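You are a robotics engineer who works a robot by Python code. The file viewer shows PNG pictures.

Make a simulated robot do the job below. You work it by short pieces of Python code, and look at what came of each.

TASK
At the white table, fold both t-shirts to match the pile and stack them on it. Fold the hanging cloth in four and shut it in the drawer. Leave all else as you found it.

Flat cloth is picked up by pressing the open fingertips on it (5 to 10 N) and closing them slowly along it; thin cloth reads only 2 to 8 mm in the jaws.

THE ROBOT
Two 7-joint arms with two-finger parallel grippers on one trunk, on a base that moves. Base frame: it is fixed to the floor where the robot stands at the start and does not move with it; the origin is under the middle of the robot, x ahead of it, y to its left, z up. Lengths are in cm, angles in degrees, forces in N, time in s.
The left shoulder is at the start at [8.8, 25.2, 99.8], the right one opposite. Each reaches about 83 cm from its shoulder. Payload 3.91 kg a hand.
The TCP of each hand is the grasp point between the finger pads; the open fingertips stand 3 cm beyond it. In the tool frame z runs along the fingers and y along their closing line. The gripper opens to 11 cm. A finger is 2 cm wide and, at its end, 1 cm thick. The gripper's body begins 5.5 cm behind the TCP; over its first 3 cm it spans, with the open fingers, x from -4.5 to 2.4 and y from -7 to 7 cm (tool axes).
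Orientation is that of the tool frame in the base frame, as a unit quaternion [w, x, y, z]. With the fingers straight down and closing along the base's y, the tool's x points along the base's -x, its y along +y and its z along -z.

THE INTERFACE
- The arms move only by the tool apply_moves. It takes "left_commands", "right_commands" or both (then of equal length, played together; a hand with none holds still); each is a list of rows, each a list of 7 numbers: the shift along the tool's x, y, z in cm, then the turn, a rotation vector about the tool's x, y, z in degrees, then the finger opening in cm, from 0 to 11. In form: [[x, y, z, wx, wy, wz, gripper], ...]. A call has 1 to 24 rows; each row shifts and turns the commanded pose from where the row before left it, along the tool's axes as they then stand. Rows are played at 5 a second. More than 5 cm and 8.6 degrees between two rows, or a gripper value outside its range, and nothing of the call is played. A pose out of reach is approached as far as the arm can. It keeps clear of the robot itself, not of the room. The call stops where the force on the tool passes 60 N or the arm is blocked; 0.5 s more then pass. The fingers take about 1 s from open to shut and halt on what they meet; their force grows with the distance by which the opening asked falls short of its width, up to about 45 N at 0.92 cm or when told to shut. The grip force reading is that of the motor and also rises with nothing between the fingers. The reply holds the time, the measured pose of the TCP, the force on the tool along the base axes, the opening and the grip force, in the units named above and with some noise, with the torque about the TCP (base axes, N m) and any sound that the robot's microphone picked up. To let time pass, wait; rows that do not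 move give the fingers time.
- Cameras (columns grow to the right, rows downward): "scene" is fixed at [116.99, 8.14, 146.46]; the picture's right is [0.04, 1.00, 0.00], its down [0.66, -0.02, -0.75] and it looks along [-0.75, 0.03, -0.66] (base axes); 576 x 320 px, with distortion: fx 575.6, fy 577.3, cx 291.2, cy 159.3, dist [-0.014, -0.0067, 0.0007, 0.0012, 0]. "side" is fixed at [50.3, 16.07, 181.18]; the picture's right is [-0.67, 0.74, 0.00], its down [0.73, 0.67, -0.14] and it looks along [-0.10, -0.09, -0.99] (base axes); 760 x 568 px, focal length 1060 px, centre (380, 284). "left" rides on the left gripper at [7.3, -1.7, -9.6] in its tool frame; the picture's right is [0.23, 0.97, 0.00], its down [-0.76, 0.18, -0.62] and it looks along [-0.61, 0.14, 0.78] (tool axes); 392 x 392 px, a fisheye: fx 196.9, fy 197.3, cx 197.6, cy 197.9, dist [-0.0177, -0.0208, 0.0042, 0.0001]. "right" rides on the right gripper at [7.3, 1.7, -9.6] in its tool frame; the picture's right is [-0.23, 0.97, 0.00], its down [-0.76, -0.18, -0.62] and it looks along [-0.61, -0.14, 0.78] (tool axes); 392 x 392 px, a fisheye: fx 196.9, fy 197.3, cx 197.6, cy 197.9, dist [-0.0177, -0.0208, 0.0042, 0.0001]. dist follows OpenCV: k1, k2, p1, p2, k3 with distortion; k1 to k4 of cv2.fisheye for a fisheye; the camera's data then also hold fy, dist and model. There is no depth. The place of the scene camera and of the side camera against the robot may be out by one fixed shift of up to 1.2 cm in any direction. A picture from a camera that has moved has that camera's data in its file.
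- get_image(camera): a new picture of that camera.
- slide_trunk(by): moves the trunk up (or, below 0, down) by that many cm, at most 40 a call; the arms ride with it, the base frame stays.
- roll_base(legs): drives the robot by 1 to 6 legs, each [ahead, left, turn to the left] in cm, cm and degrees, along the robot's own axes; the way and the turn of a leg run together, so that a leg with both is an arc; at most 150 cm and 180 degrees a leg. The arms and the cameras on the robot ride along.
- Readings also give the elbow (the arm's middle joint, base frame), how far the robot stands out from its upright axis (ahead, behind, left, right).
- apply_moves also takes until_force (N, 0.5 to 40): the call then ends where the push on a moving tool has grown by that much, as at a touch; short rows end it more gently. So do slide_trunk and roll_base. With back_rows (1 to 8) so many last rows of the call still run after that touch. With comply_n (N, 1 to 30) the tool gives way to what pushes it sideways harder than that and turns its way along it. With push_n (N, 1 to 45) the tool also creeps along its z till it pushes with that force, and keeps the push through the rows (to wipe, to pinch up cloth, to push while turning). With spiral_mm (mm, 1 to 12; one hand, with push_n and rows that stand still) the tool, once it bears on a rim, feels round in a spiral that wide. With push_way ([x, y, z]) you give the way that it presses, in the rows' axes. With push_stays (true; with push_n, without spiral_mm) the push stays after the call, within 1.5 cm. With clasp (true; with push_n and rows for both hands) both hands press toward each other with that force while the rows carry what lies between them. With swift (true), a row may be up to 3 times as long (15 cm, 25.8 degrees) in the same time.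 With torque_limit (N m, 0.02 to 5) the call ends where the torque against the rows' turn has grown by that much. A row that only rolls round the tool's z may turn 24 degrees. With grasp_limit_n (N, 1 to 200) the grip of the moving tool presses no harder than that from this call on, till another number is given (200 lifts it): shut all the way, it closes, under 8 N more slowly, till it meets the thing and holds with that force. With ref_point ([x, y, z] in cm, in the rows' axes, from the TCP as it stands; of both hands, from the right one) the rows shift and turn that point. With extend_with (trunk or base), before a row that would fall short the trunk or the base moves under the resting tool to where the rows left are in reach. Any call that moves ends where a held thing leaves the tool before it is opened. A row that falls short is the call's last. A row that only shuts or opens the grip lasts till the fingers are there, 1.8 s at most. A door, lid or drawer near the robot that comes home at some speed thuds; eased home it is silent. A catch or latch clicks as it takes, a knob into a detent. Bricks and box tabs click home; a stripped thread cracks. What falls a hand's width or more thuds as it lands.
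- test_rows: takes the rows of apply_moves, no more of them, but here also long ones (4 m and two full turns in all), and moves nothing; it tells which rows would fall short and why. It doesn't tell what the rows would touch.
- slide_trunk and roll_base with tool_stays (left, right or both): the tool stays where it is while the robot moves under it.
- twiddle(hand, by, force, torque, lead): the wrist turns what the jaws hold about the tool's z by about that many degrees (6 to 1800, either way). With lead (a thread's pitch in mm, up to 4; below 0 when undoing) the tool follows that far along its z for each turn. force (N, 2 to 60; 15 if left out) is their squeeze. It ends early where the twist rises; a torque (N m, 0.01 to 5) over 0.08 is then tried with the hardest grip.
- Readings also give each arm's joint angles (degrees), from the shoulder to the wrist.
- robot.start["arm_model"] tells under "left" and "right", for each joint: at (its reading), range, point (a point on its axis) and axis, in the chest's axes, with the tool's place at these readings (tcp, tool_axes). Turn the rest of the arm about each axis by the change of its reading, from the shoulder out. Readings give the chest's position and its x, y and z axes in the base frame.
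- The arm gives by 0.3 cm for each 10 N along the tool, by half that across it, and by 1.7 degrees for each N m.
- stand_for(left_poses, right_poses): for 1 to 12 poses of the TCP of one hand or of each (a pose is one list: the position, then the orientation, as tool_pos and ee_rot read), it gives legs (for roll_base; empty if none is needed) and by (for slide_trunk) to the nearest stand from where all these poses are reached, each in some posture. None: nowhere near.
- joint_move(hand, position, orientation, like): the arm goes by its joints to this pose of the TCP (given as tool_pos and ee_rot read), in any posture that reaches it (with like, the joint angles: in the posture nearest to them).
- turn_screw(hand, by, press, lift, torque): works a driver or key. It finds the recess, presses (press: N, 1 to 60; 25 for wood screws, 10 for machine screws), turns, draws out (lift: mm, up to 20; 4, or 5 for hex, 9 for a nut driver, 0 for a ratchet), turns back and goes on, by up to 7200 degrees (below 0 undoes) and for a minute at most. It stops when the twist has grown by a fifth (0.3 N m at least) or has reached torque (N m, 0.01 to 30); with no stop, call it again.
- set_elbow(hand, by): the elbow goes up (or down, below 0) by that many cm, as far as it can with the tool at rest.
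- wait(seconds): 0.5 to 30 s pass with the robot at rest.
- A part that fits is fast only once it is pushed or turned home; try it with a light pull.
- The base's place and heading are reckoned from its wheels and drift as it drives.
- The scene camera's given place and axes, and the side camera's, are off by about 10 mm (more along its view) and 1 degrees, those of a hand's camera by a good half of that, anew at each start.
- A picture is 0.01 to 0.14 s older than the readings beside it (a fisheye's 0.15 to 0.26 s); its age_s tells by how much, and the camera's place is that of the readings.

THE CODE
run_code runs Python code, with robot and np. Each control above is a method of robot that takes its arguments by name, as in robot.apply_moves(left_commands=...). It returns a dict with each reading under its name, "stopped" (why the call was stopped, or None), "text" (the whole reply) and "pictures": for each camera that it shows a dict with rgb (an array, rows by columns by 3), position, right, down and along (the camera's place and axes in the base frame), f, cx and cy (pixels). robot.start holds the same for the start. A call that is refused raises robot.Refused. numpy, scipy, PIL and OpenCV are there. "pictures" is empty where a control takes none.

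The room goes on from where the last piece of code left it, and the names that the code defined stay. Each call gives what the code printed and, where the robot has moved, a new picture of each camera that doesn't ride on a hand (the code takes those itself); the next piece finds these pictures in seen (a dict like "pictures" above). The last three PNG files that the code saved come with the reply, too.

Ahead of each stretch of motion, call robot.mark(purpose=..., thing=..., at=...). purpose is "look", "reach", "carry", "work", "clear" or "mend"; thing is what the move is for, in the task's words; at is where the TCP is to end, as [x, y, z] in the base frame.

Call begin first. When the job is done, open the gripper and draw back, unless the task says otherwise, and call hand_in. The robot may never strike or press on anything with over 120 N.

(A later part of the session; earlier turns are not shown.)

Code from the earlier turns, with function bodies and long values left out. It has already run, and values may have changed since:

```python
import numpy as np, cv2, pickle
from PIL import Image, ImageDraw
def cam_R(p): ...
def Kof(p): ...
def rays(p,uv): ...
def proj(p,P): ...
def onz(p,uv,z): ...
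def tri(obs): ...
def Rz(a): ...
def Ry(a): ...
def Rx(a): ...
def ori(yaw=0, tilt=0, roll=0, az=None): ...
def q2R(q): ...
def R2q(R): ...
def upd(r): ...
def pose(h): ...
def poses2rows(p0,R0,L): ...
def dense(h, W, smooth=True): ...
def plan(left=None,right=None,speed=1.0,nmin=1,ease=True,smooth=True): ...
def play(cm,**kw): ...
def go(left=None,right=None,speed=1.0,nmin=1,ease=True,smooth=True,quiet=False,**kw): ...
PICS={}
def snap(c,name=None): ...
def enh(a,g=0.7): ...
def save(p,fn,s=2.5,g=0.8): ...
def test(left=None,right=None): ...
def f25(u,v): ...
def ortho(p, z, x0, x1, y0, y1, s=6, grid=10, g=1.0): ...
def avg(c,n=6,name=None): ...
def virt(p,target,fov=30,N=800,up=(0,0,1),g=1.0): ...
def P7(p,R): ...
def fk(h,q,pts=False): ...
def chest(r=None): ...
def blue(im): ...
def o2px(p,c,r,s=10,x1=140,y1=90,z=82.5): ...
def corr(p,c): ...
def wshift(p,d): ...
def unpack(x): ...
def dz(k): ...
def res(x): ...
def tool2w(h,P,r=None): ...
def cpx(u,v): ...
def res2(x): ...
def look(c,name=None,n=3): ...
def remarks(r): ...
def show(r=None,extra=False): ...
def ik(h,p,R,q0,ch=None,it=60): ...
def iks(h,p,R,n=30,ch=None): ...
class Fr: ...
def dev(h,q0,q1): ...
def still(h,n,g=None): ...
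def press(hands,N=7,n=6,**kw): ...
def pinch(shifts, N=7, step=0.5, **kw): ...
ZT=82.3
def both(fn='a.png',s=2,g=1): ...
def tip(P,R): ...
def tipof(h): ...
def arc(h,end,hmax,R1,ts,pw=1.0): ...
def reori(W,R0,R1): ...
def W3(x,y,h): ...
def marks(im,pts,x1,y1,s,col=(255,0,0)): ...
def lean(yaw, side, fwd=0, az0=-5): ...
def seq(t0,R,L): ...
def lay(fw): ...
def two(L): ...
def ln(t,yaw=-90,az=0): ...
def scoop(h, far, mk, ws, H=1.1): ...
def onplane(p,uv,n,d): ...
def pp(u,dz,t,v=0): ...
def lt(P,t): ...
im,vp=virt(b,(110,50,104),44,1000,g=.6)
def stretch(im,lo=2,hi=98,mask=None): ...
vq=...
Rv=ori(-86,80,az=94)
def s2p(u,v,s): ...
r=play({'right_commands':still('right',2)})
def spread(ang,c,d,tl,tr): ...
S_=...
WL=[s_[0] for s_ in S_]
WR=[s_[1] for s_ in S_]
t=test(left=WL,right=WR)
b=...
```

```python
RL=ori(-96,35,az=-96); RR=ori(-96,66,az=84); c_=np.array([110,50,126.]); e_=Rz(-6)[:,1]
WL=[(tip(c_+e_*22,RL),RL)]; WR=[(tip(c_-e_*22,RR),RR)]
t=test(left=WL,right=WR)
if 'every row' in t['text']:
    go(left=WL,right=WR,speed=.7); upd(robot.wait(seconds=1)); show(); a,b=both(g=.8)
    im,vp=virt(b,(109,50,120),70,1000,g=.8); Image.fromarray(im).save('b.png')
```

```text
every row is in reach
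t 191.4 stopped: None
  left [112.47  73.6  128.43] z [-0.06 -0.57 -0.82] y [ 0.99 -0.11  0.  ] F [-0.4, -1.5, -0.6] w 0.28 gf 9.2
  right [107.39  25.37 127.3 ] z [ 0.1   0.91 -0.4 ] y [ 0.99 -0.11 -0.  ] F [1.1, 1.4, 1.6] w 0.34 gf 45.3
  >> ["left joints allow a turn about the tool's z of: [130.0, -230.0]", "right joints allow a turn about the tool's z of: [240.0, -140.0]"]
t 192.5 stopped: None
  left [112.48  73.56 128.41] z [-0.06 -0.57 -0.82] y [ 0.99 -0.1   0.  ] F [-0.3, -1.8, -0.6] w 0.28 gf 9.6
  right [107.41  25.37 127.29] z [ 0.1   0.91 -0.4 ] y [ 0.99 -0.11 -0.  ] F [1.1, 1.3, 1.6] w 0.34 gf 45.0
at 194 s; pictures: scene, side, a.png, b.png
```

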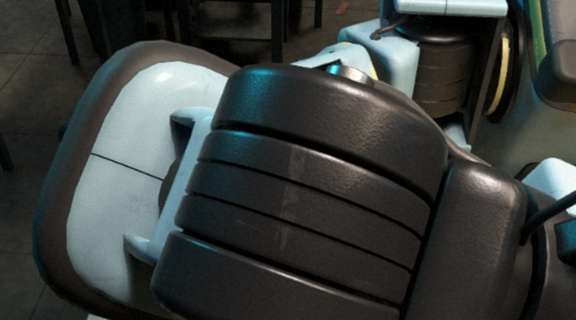

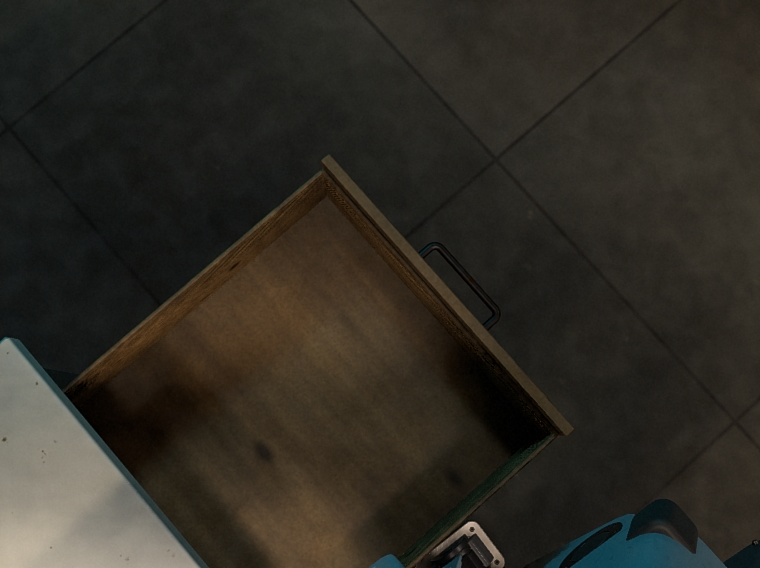

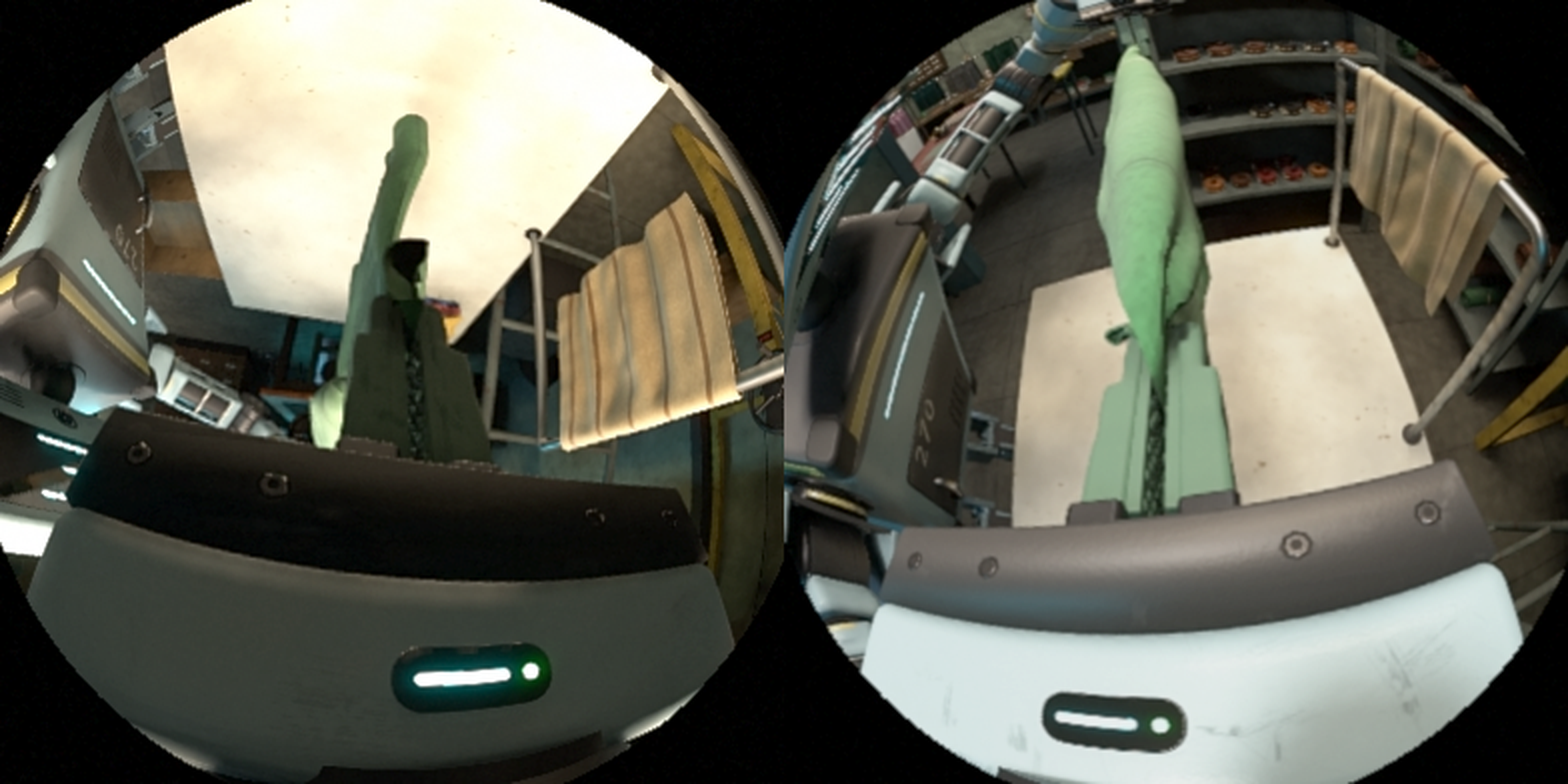

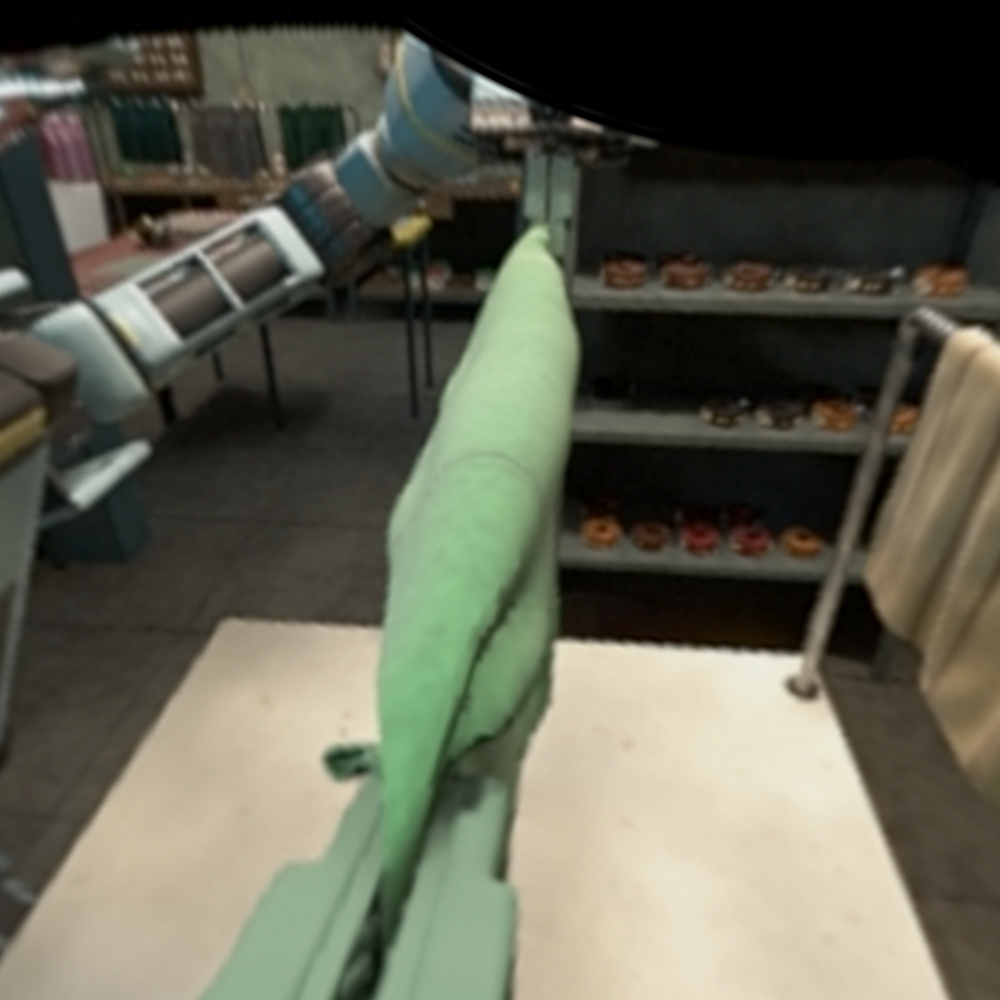

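```python
robot.mark(purpose="carry",thing="green t-shirt, lay it flat on its print",at=[88,52,87])
r=upd(robot.roll_base(legs=[[-15,4.2,0]])); show(extra=True)
G=Fr((74.3,53.5),-5.5)
def line(u,h,fw,sl=30,sr=40,d=44):
    RL=lean(-95.5,-sl,fw,-5.5); RR=lean(-95.5,sr,fw,-5.5)
    return (tip(G(u,d/2,h),RL),RL),(tip(G(u,-d/2,h),RR),RR)
def lines(L):
    S_=[line(*l) for l in L]; return dict(left=[s_[0] for s_ in S_],right=[s_[1] for s_ in S_])
A_=[(36,43,20),(47,40,40)]; B_=[(42,34,38),(33,26,36),(23,18,35),(15,12.5,35)]; C_=[(13,8,35),(15,4,35),(13,2,35)]
t=test(**lines(A_+B_+C_))
```

```text
t 195.8 stopped: None
  left [ 97.7   79.45 128.45] z [-0.06 -0.57 -0.82] y [ 0.99 -0.1   0.  ] F [-0.3, -1.4, -0.7] w 0.28 gf 9.5
     J [140.1, 51.0, -72.1, 75.6, 128.9, -106.8, -45.0] elb [77.81, 101.71, 124.4]
  right [ 92.82  31.23 127.32] z [ 0.09  0.91 -0.4 ] y [ 0.99 -0.1   0.  ] F [0.9, 1.2, 1.7] w 0.34 gf 45.2
     J [119.7, 53.0, -57.6, 91.0, -40.1, 76.0, -40.5] elb [68.6, 2.59, 117.2]
  base [45.89, 55.58, -6.0] chest [50.22, 55.04, 115.11] trunk [-40.5, 10.9] out [55.0, 29.0, 56.0, 58.0]
every row is in reach
at 196 s; pictures: scene, side
```

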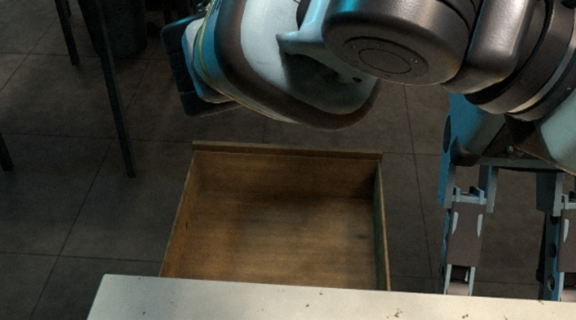

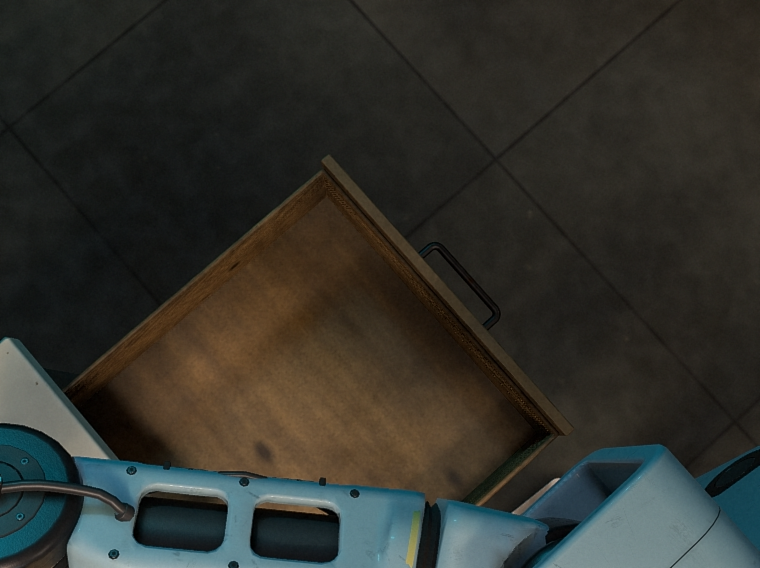

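```python
def lowest(p,R):
    C_=[(x,y,z) for x in(-4.5,2.4) for y in(-7,7) for z in(-5.5,-8.5)]+[(x,y,z) for x in (9.3,) for y in(-3.5,3.5) for z in(-8,-11.5)]
    return (np.array(C_)@R.T+p)[:,2].min()-ZT
print([round(lowest(*w),1) for w in line(13,2,35)])
go(**lines(A_),speed=.7,quiet=True); upd(robot.wait(seconds=.6)); a0=look('left',n=1); b0=look('right',n=1)
Image.fromarray(enh(np.hstack([a0['rgb'],b0['rgb']]),.8)).resize((1176,588),Image.LANCZOS).save('c.png')
go(**lines(B_),speed=.5); a,b=both(g=.8)
```

```text
[np.float64(3.0), np.float64(0.9)]
t 207.5 stopped: None
  left [90.01 75.48 96.82] z [ 0.45 -0.55 -0.71] y [ 0.82 -0.07  0.58] F [-0.2, -0.5, -0.1] w 0.28 gf 9.3
  right [85.72 28.23 96.64] z [ 0.5   0.6  -0.62] y [ 0.81 -0.08  0.58] F [0.4, 0.7, 1.3] w 0.34 gf 45.2
  >> ["left joints allow a turn about the tool's z of: [130.0, -210.0]", "right joints allow a turn about the tool's z of: [220.0, -110.0]"]
at 208 s; pictures: scene, side, c.png, a.png
```

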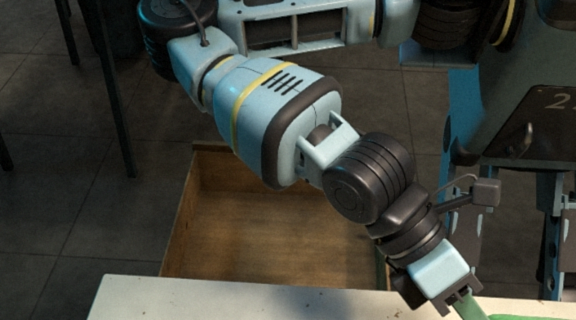

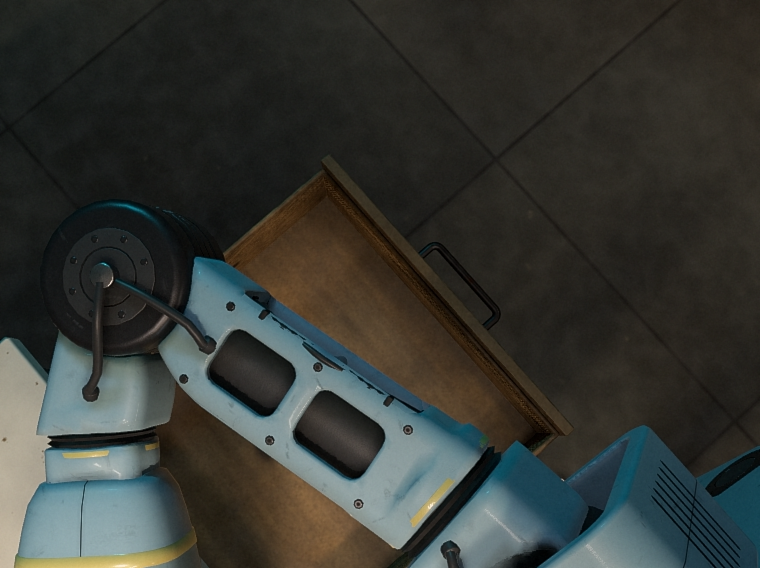

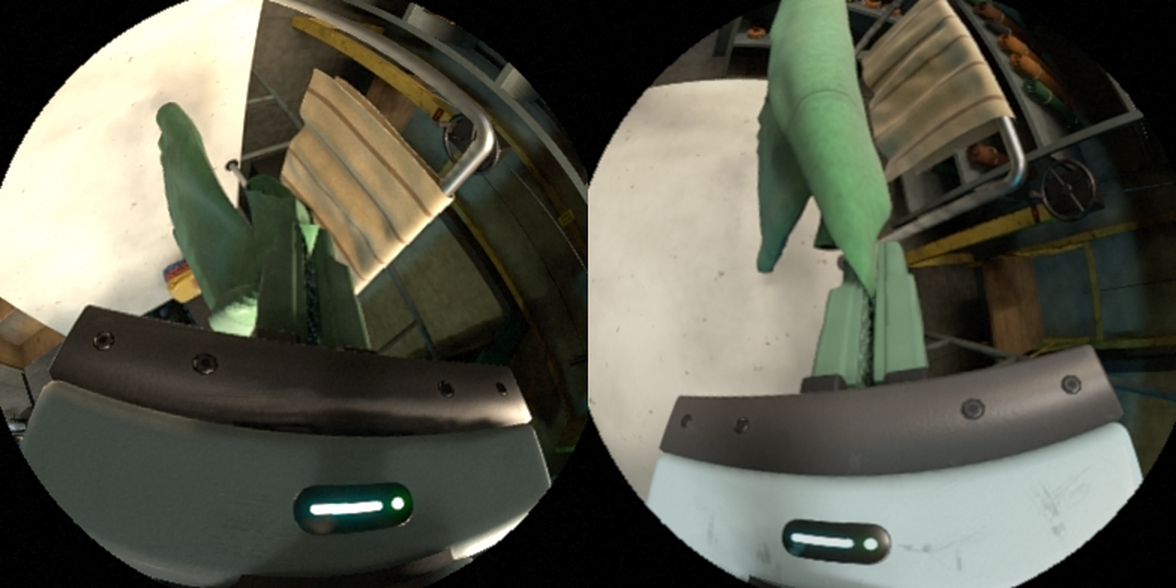

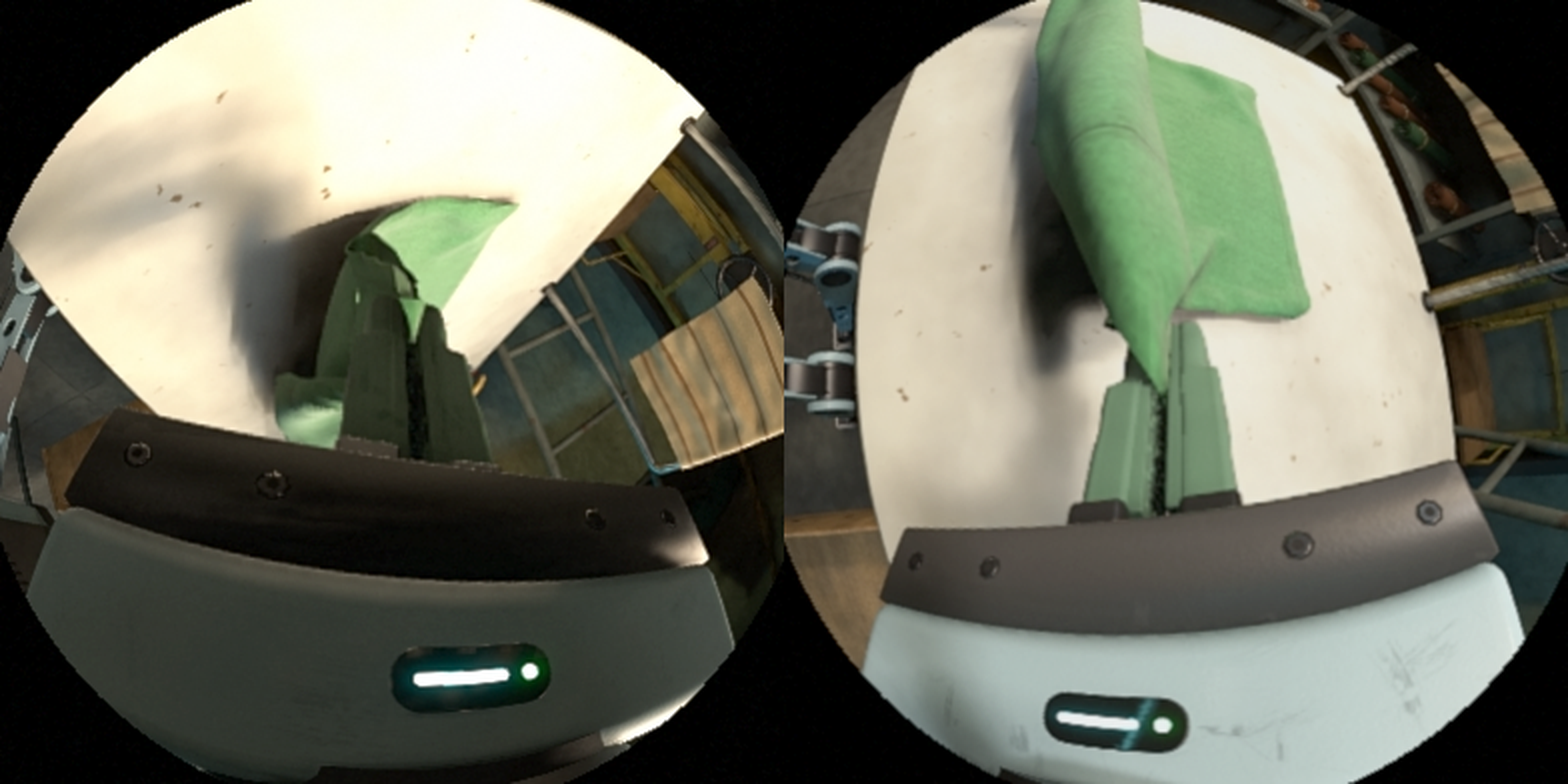

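```python
a=look('left',n=8); b=look('right',n=6)
im,vp=virt(a,G(15,5,5),55,900,g=.55); im2,vq=virt(b,G(17,-5,7),70,900,g=.7)
for v_,i_ in ((vp,im),(vq,im2)):
    for vv in ((5.3,) if v_ is vp else (-5.3,)):
        for u_ in range(9,22,3):
            for h_ in range(0,13,3):
                x,y=proj(v_,G(u_,vv,h_))[0]; cv2.circle(i_,(int(x),int(y)),2,(255,0,0),-1); cv2.putText(i_,f'{u_},{h_}',(int(x)+3,int(y)),0,.35,(255,0,0),1)
Image.fromarray(np.hstack([im,im2])).save('b.png')
```

```text
at 208 s; pictures: b.png
```

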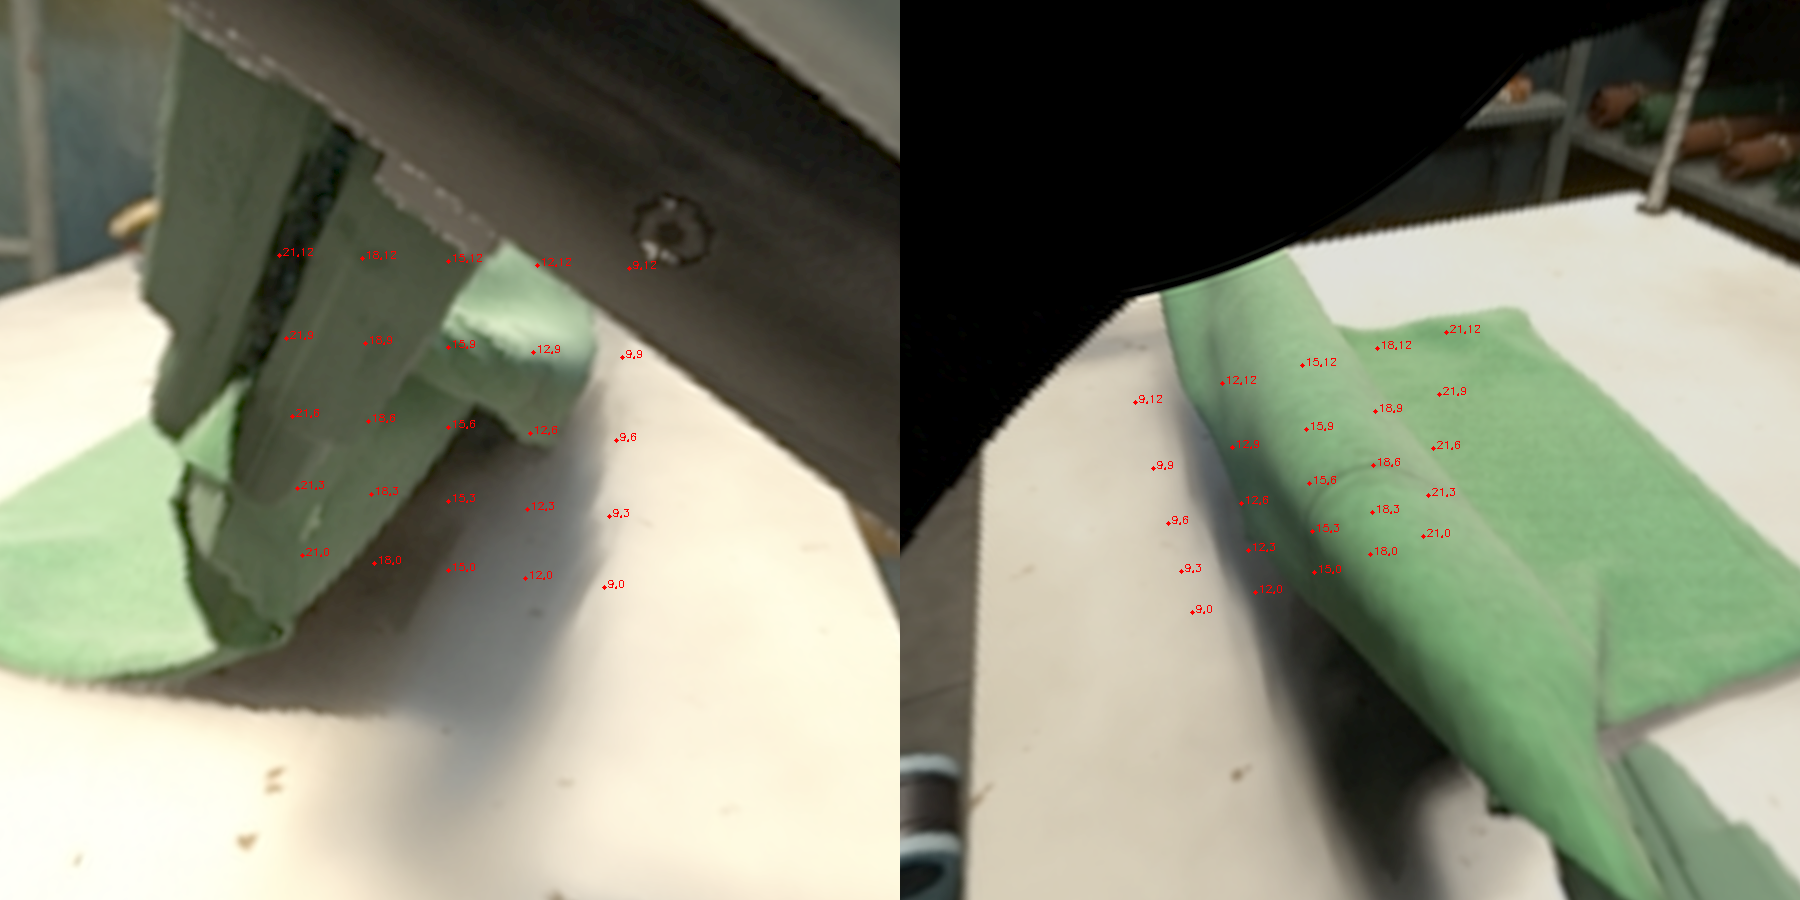

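```python
C_=[(10,7.4,35,27,30),(10.8,6.0,35,26,28),(13.3,4.2,35,25,26),(14.8,2.4,35,24,24)]
t=test(**lines(C_)); print([round(lowest(*w),1) for w in line(*C_[-1])])
if 'every row' in t['text']:
    go(**lines(C_[:1]),speed=.4,quiet=True); go(**lines(C_[1:]),speed=.3); a,b=both(g=.8)
    Image.fromarray(np.hstack([ortho(a,ZT+.5,70,128,22,82,12,grid=5,g=.8),ortho(b,ZT+.5,70,128,22,82,12,grid=5,g=.8)])).save('b.png')
```

```text
left hand would fall short: row 1, 2 (row 1: joint 4 at its end (1 is at the shoulder); short by 3.4 cm and 2.0 degrees; another posture of the arm reaches the last pose; with extend_with the robot looks for a place from which the rows are in reach)
right hand would fall short: row 1, 2 (row 1: joint 4 at its end (1 is at the shoulder); short by 1.6 cm and 2.0 degrees; another posture of the arm reaches the last pose; with extend_with the robot looks for a place from which the rows are in reach)
[np.float64(3.9), np.float64(3.2)]
at 208 s; pictures: scene, side
```

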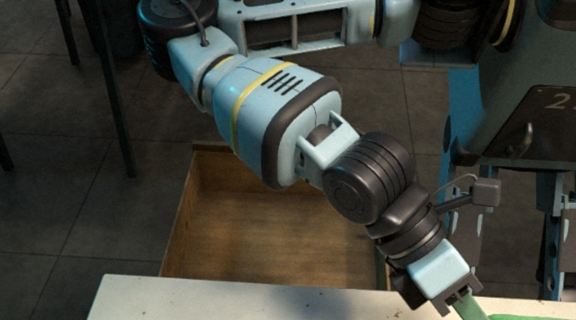

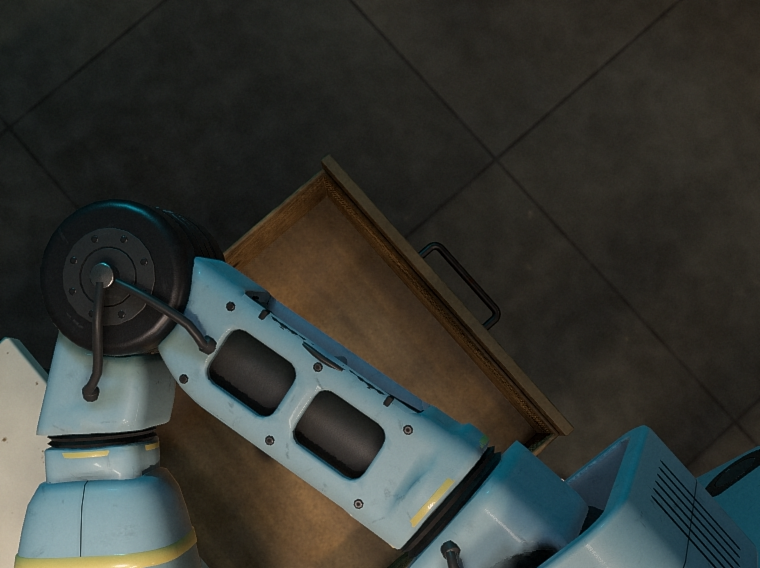

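```python
C_=[(12,7.4,27,30,32),(12.8,6.0,29,28,30),(15.3,4.2,33,26,27),(16.8,2.4,35,24,24)]
t=test(**lines(C_))
if 'every row' in t['text']:
    go(**lines(C_[:1]),speed=.4,quiet=True); go(**lines(C_[1:]),speed=.3); a,b=both(g=.8)
    Image.fromarray(np.hstack([ortho(a,ZT+.5,70,128,22,82,12,grid=5,g=.8),ortho(b,ZT+.5,70,128,22,82,12,grid=5,g=.8)])).save('b.png')
```

```text
every row is in reach
t 211.3 stopped: None
  left [91.72 75.08 86.93] z [ 0.48 -0.46 -0.74] y [ 0.81 -0.08  0.58] F [-0.1, -0.5, -0.3] w 0.28 gf 9.8
  right [87.21 28.89 86.88] z [ 0.56  0.36 -0.75] y [ 0.82 -0.08  0.57] F [-0.4, 0.4, 1.2] w 0.34 gf 44.9
  >> ["left joints allow a turn about the tool's z of: [170.0, -200.0]", "right joints allow a turn about the tool's z of: [270.0, -180.0]"]
at 211 s; pictures: scene, side, a.png, b.png
```

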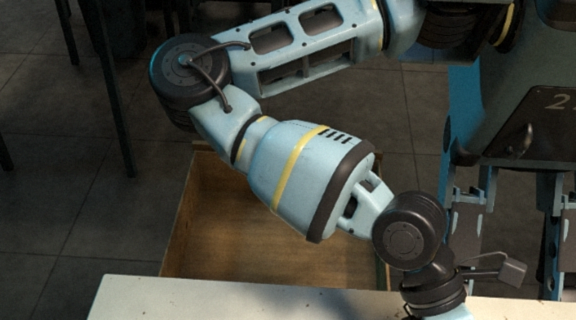

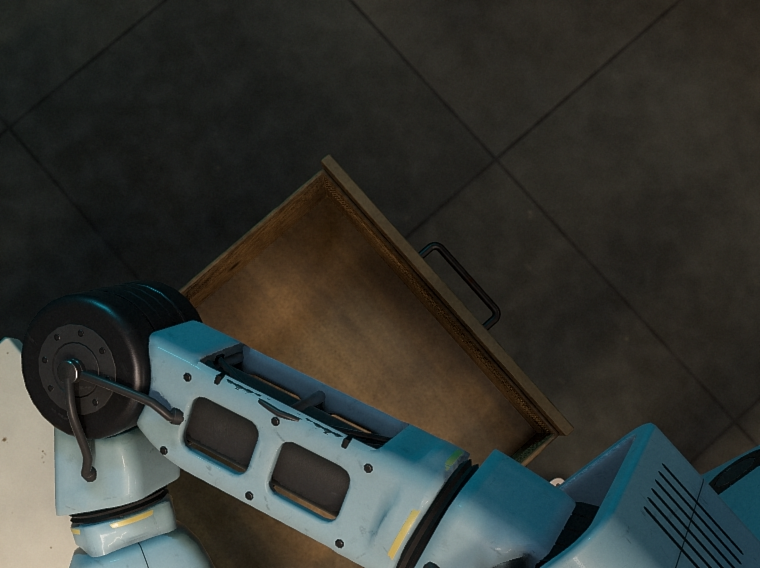

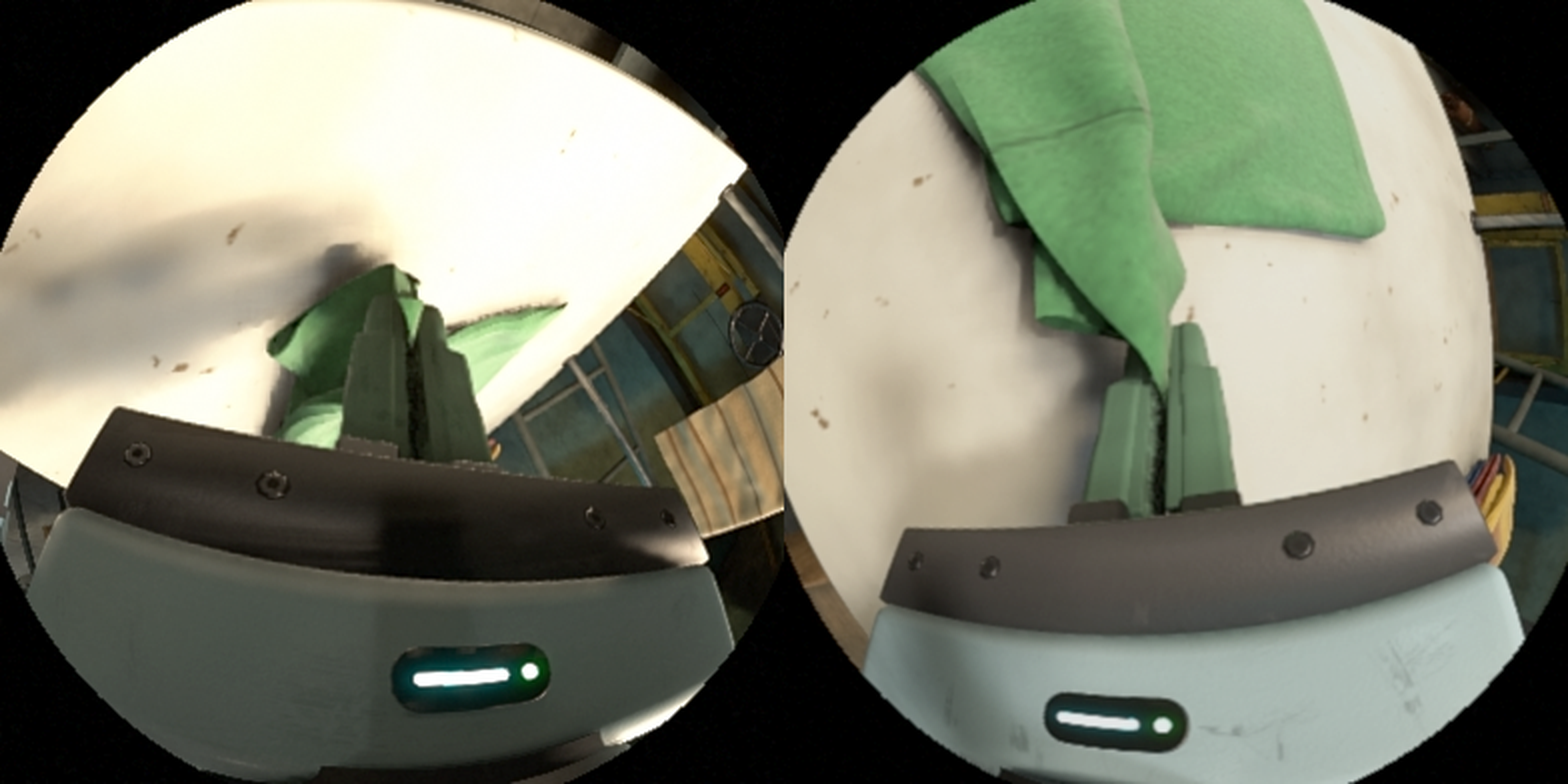

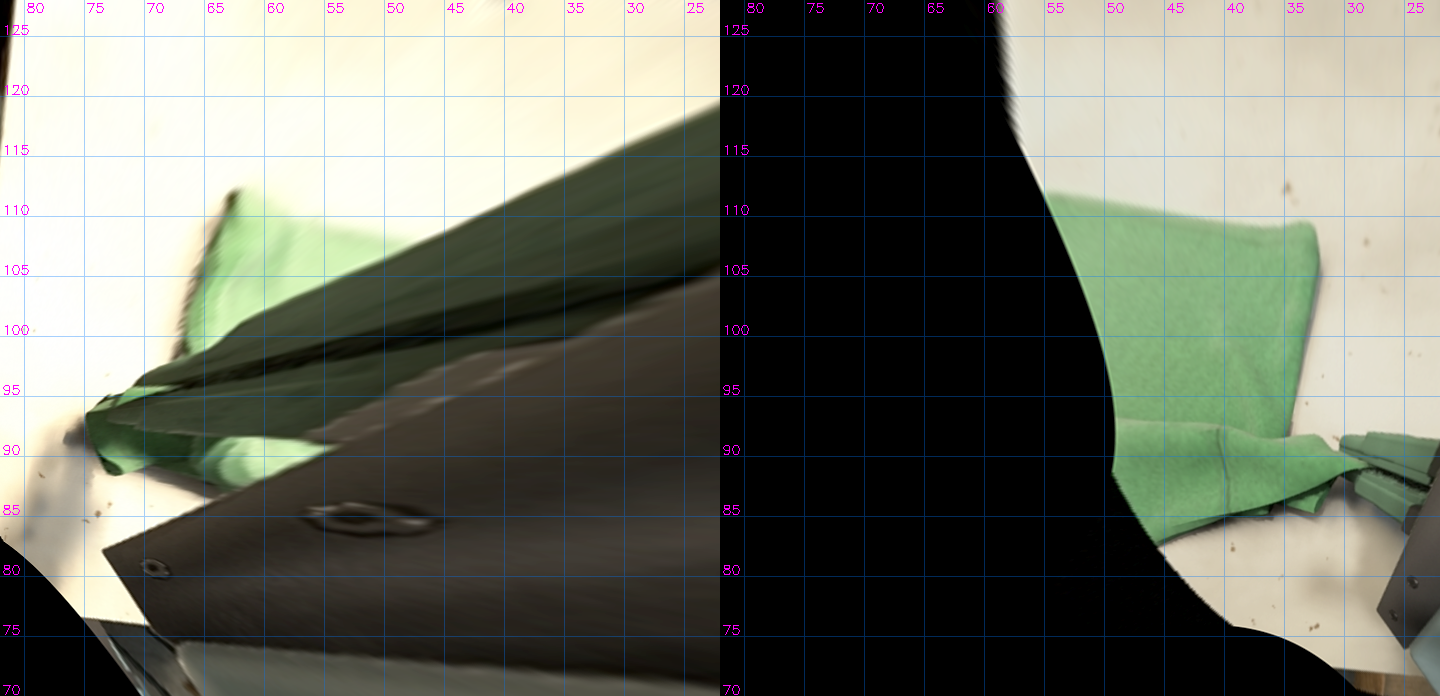

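```python
go(**lines([(15,3.0,35,24,24)]),nmin=3,ease=False,quiet=True)
r=upd(robot.roll_base(legs=[[-12,0,0]])); show(extra=True); a,b=both(g=.8)
Image.fromarray(np.hstack([ortho(a,ZT+.5,62,120,22,82,12,grid=5,g=.8),ortho(b,ZT+.5,62,120,22,82,12,grid=5,g=.8)])).save('b.png')
print(G.inv(tipof('left')),G.inv(tipof('right')))
```

```text
t 214.2 stopped: None
  left [78.26 76.48 87.66] z [ 0.48 -0.45 -0.75] y [ 0.82 -0.08  0.57] F [0.0, -0.1, 0.3] w 0.28 gf 9.5
     J [94.1, 77.2, -93.7, 137.0, 42.3, -41.0, -20.8] elb [55.79, 111.69, 110.1]
  right [73.81 30.25 87.59] z [ 0.56  0.35 -0.75] y [ 0.82 -0.08  0.57] F [-0.3, 0.4, 1.1] w 0.34 gf 44.8
     J [83.5, 72.7, -81.7, 136.9, -138.2, 46.1, -21.4] elb [45.39, -0.9, 107.59]
  base [34.2, 56.66, -6.0] chest [38.58, 56.19, 115.02] trunk [-40.5, 11.0] out [45.0, 29.0, 64.0, 63.0]
[ 3.3  22.04] [  3.31 -21.98]
at 214 s; pictures: scene, side, a.png, b.png
```

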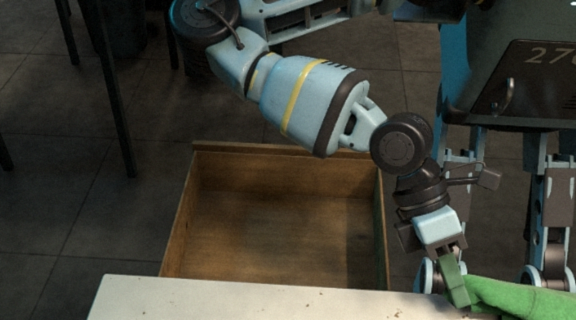

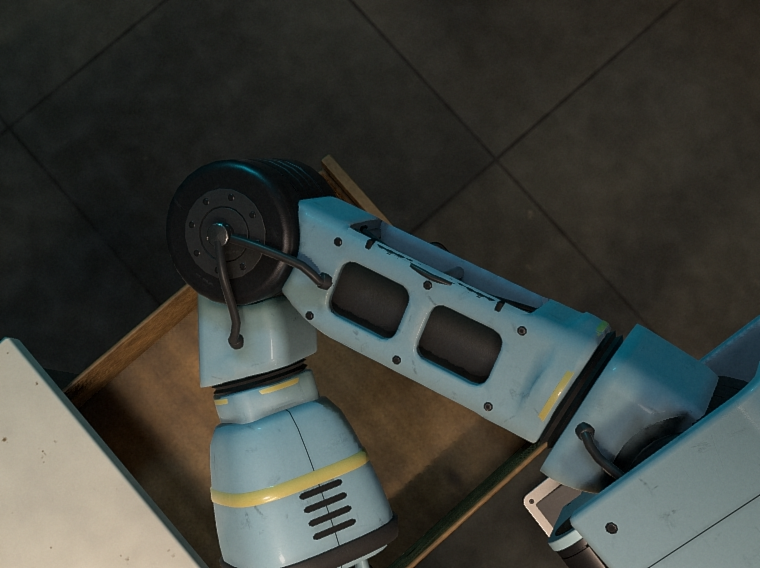

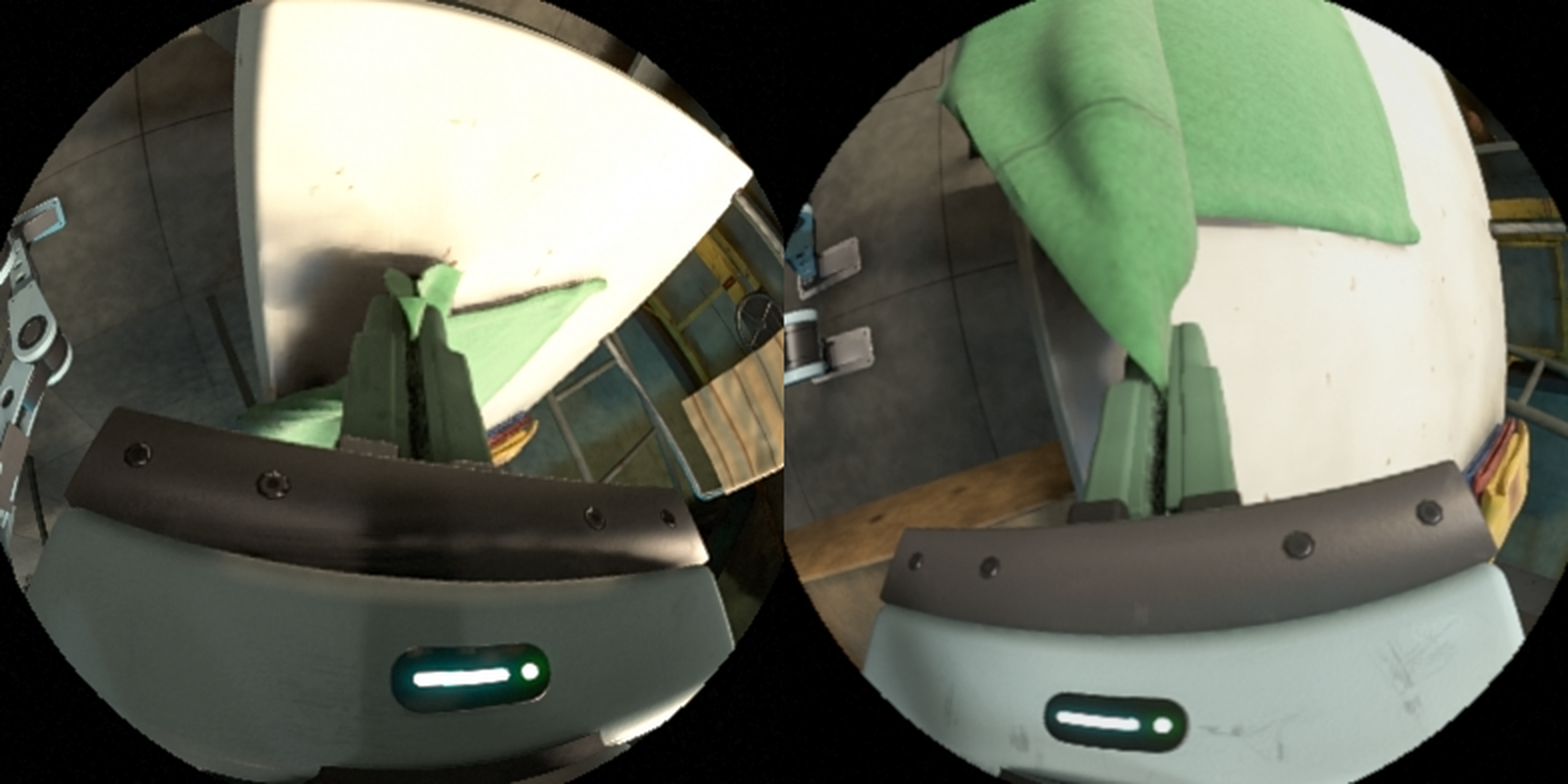

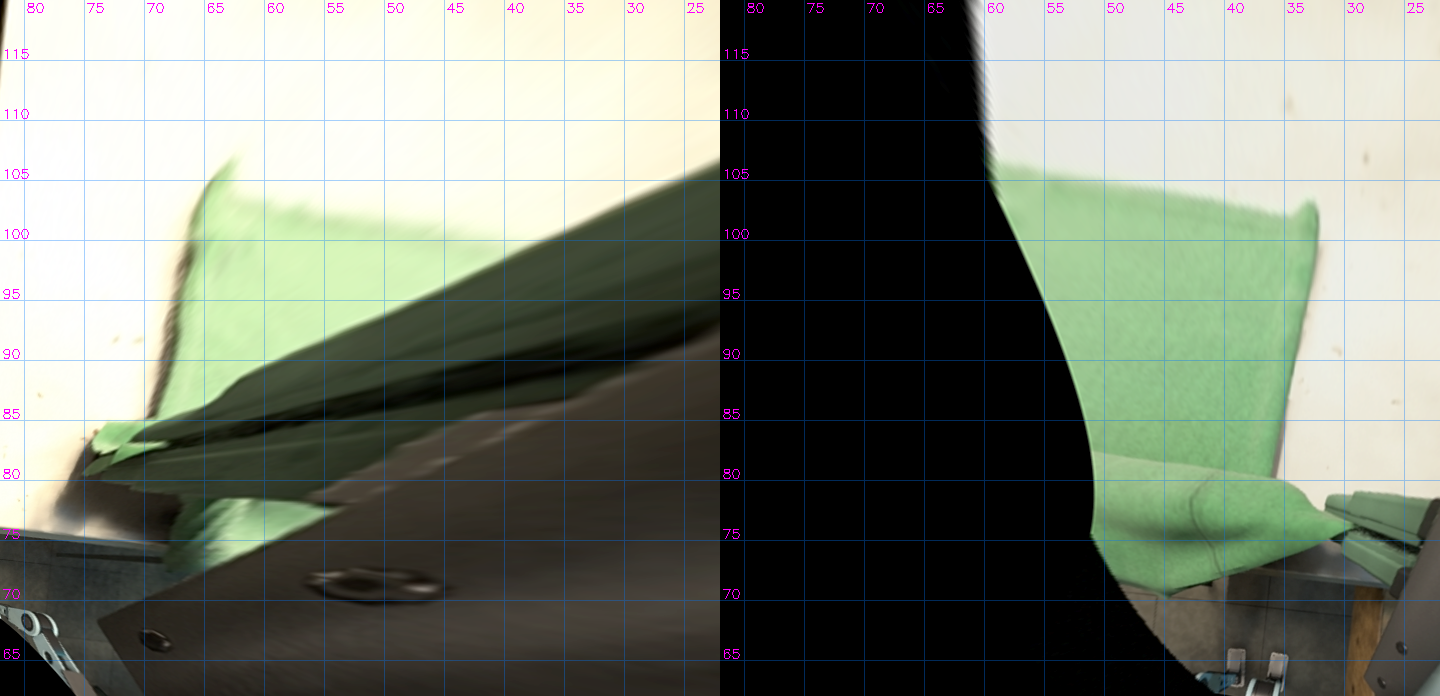

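```python
go(**lines([(3.0,1.6,33,22,22)]),nmin=3,ease=False,quiet=True)
robot.mark(purpose="clear",thing="green t-shirt",at=list(G(10,18,26)))
def withg(d,g): return {h:[(*w,g) for w in W] for h,W in d.items()}
go(**withg(lines([(2.8,2.1,31,22,22,44.5)]),2.5),nmin=4,ease=False,quiet=True)
W_=withg(lines([(2,5,25,22,22,52),(4,13,10,12,12,50)]),3)
W_['left'].append((G(8,14,28),ori(-50,0),3)); W_['right'].append((G(8,-14,28),ori(-50,0),3))
W_['left'].append((G(8,12,30),ori(-6,0),3)); W_['right'].append((G(8,-14,30),ori(-6,0),3))
t=test(**W_)
if 'every row' in t['text']:
    go(**W_,speed=.8,quiet=True)
    robot.mark(purpose="reach",thing="green t-shirt, hem corners",at=list(G(28,14,3)))
    r=upd(robot.roll_base(legs=[[12,-0.5,0]])); show(extra=True); a,b=both(g=.8)
    Image.fromarray(np.hstack([ortho(a,ZT+.5,66,120,22,82,12,grid=5,g=1.2),ortho(b,ZT+.5,66,120,22,82,12,grid=5,g=.9)])).save('b.png')
```

```text
every row is in reach
t 223.0 stopped: None
  left [ 95.12  63.17 112.31] z [-0.01 -0.   -1.  ] y [ 0.1  1.  -0. ] F [0.7, 0.2, -0.3] w 2.98 gf 0.0
     J [136.3, 31.4, -87.0, 96.8, 109.2, -101.1, 68.1] elb [84.1, 91.09, 124.52]
  right [ 92.51  37.13 112.41] z [ 0.  0. -1.] y [0.1  0.99 0.  ] F [-0.1, -0.2, 0.0] w 2.94 gf 0.1
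     J [133.5, 30.5, -83.1, 96.5, -73.2, 103.4, -111.0] elb [76.51, 12.0, 123.3]
  base [45.96, 54.53, -5.9] chest [50.14, 54.47, 114.99] trunk [-40.4, 11.0] out [53.0, 29.0, 47.0, 46.0]
at 223 s; pictures: scene, side, a.png, b.png
```

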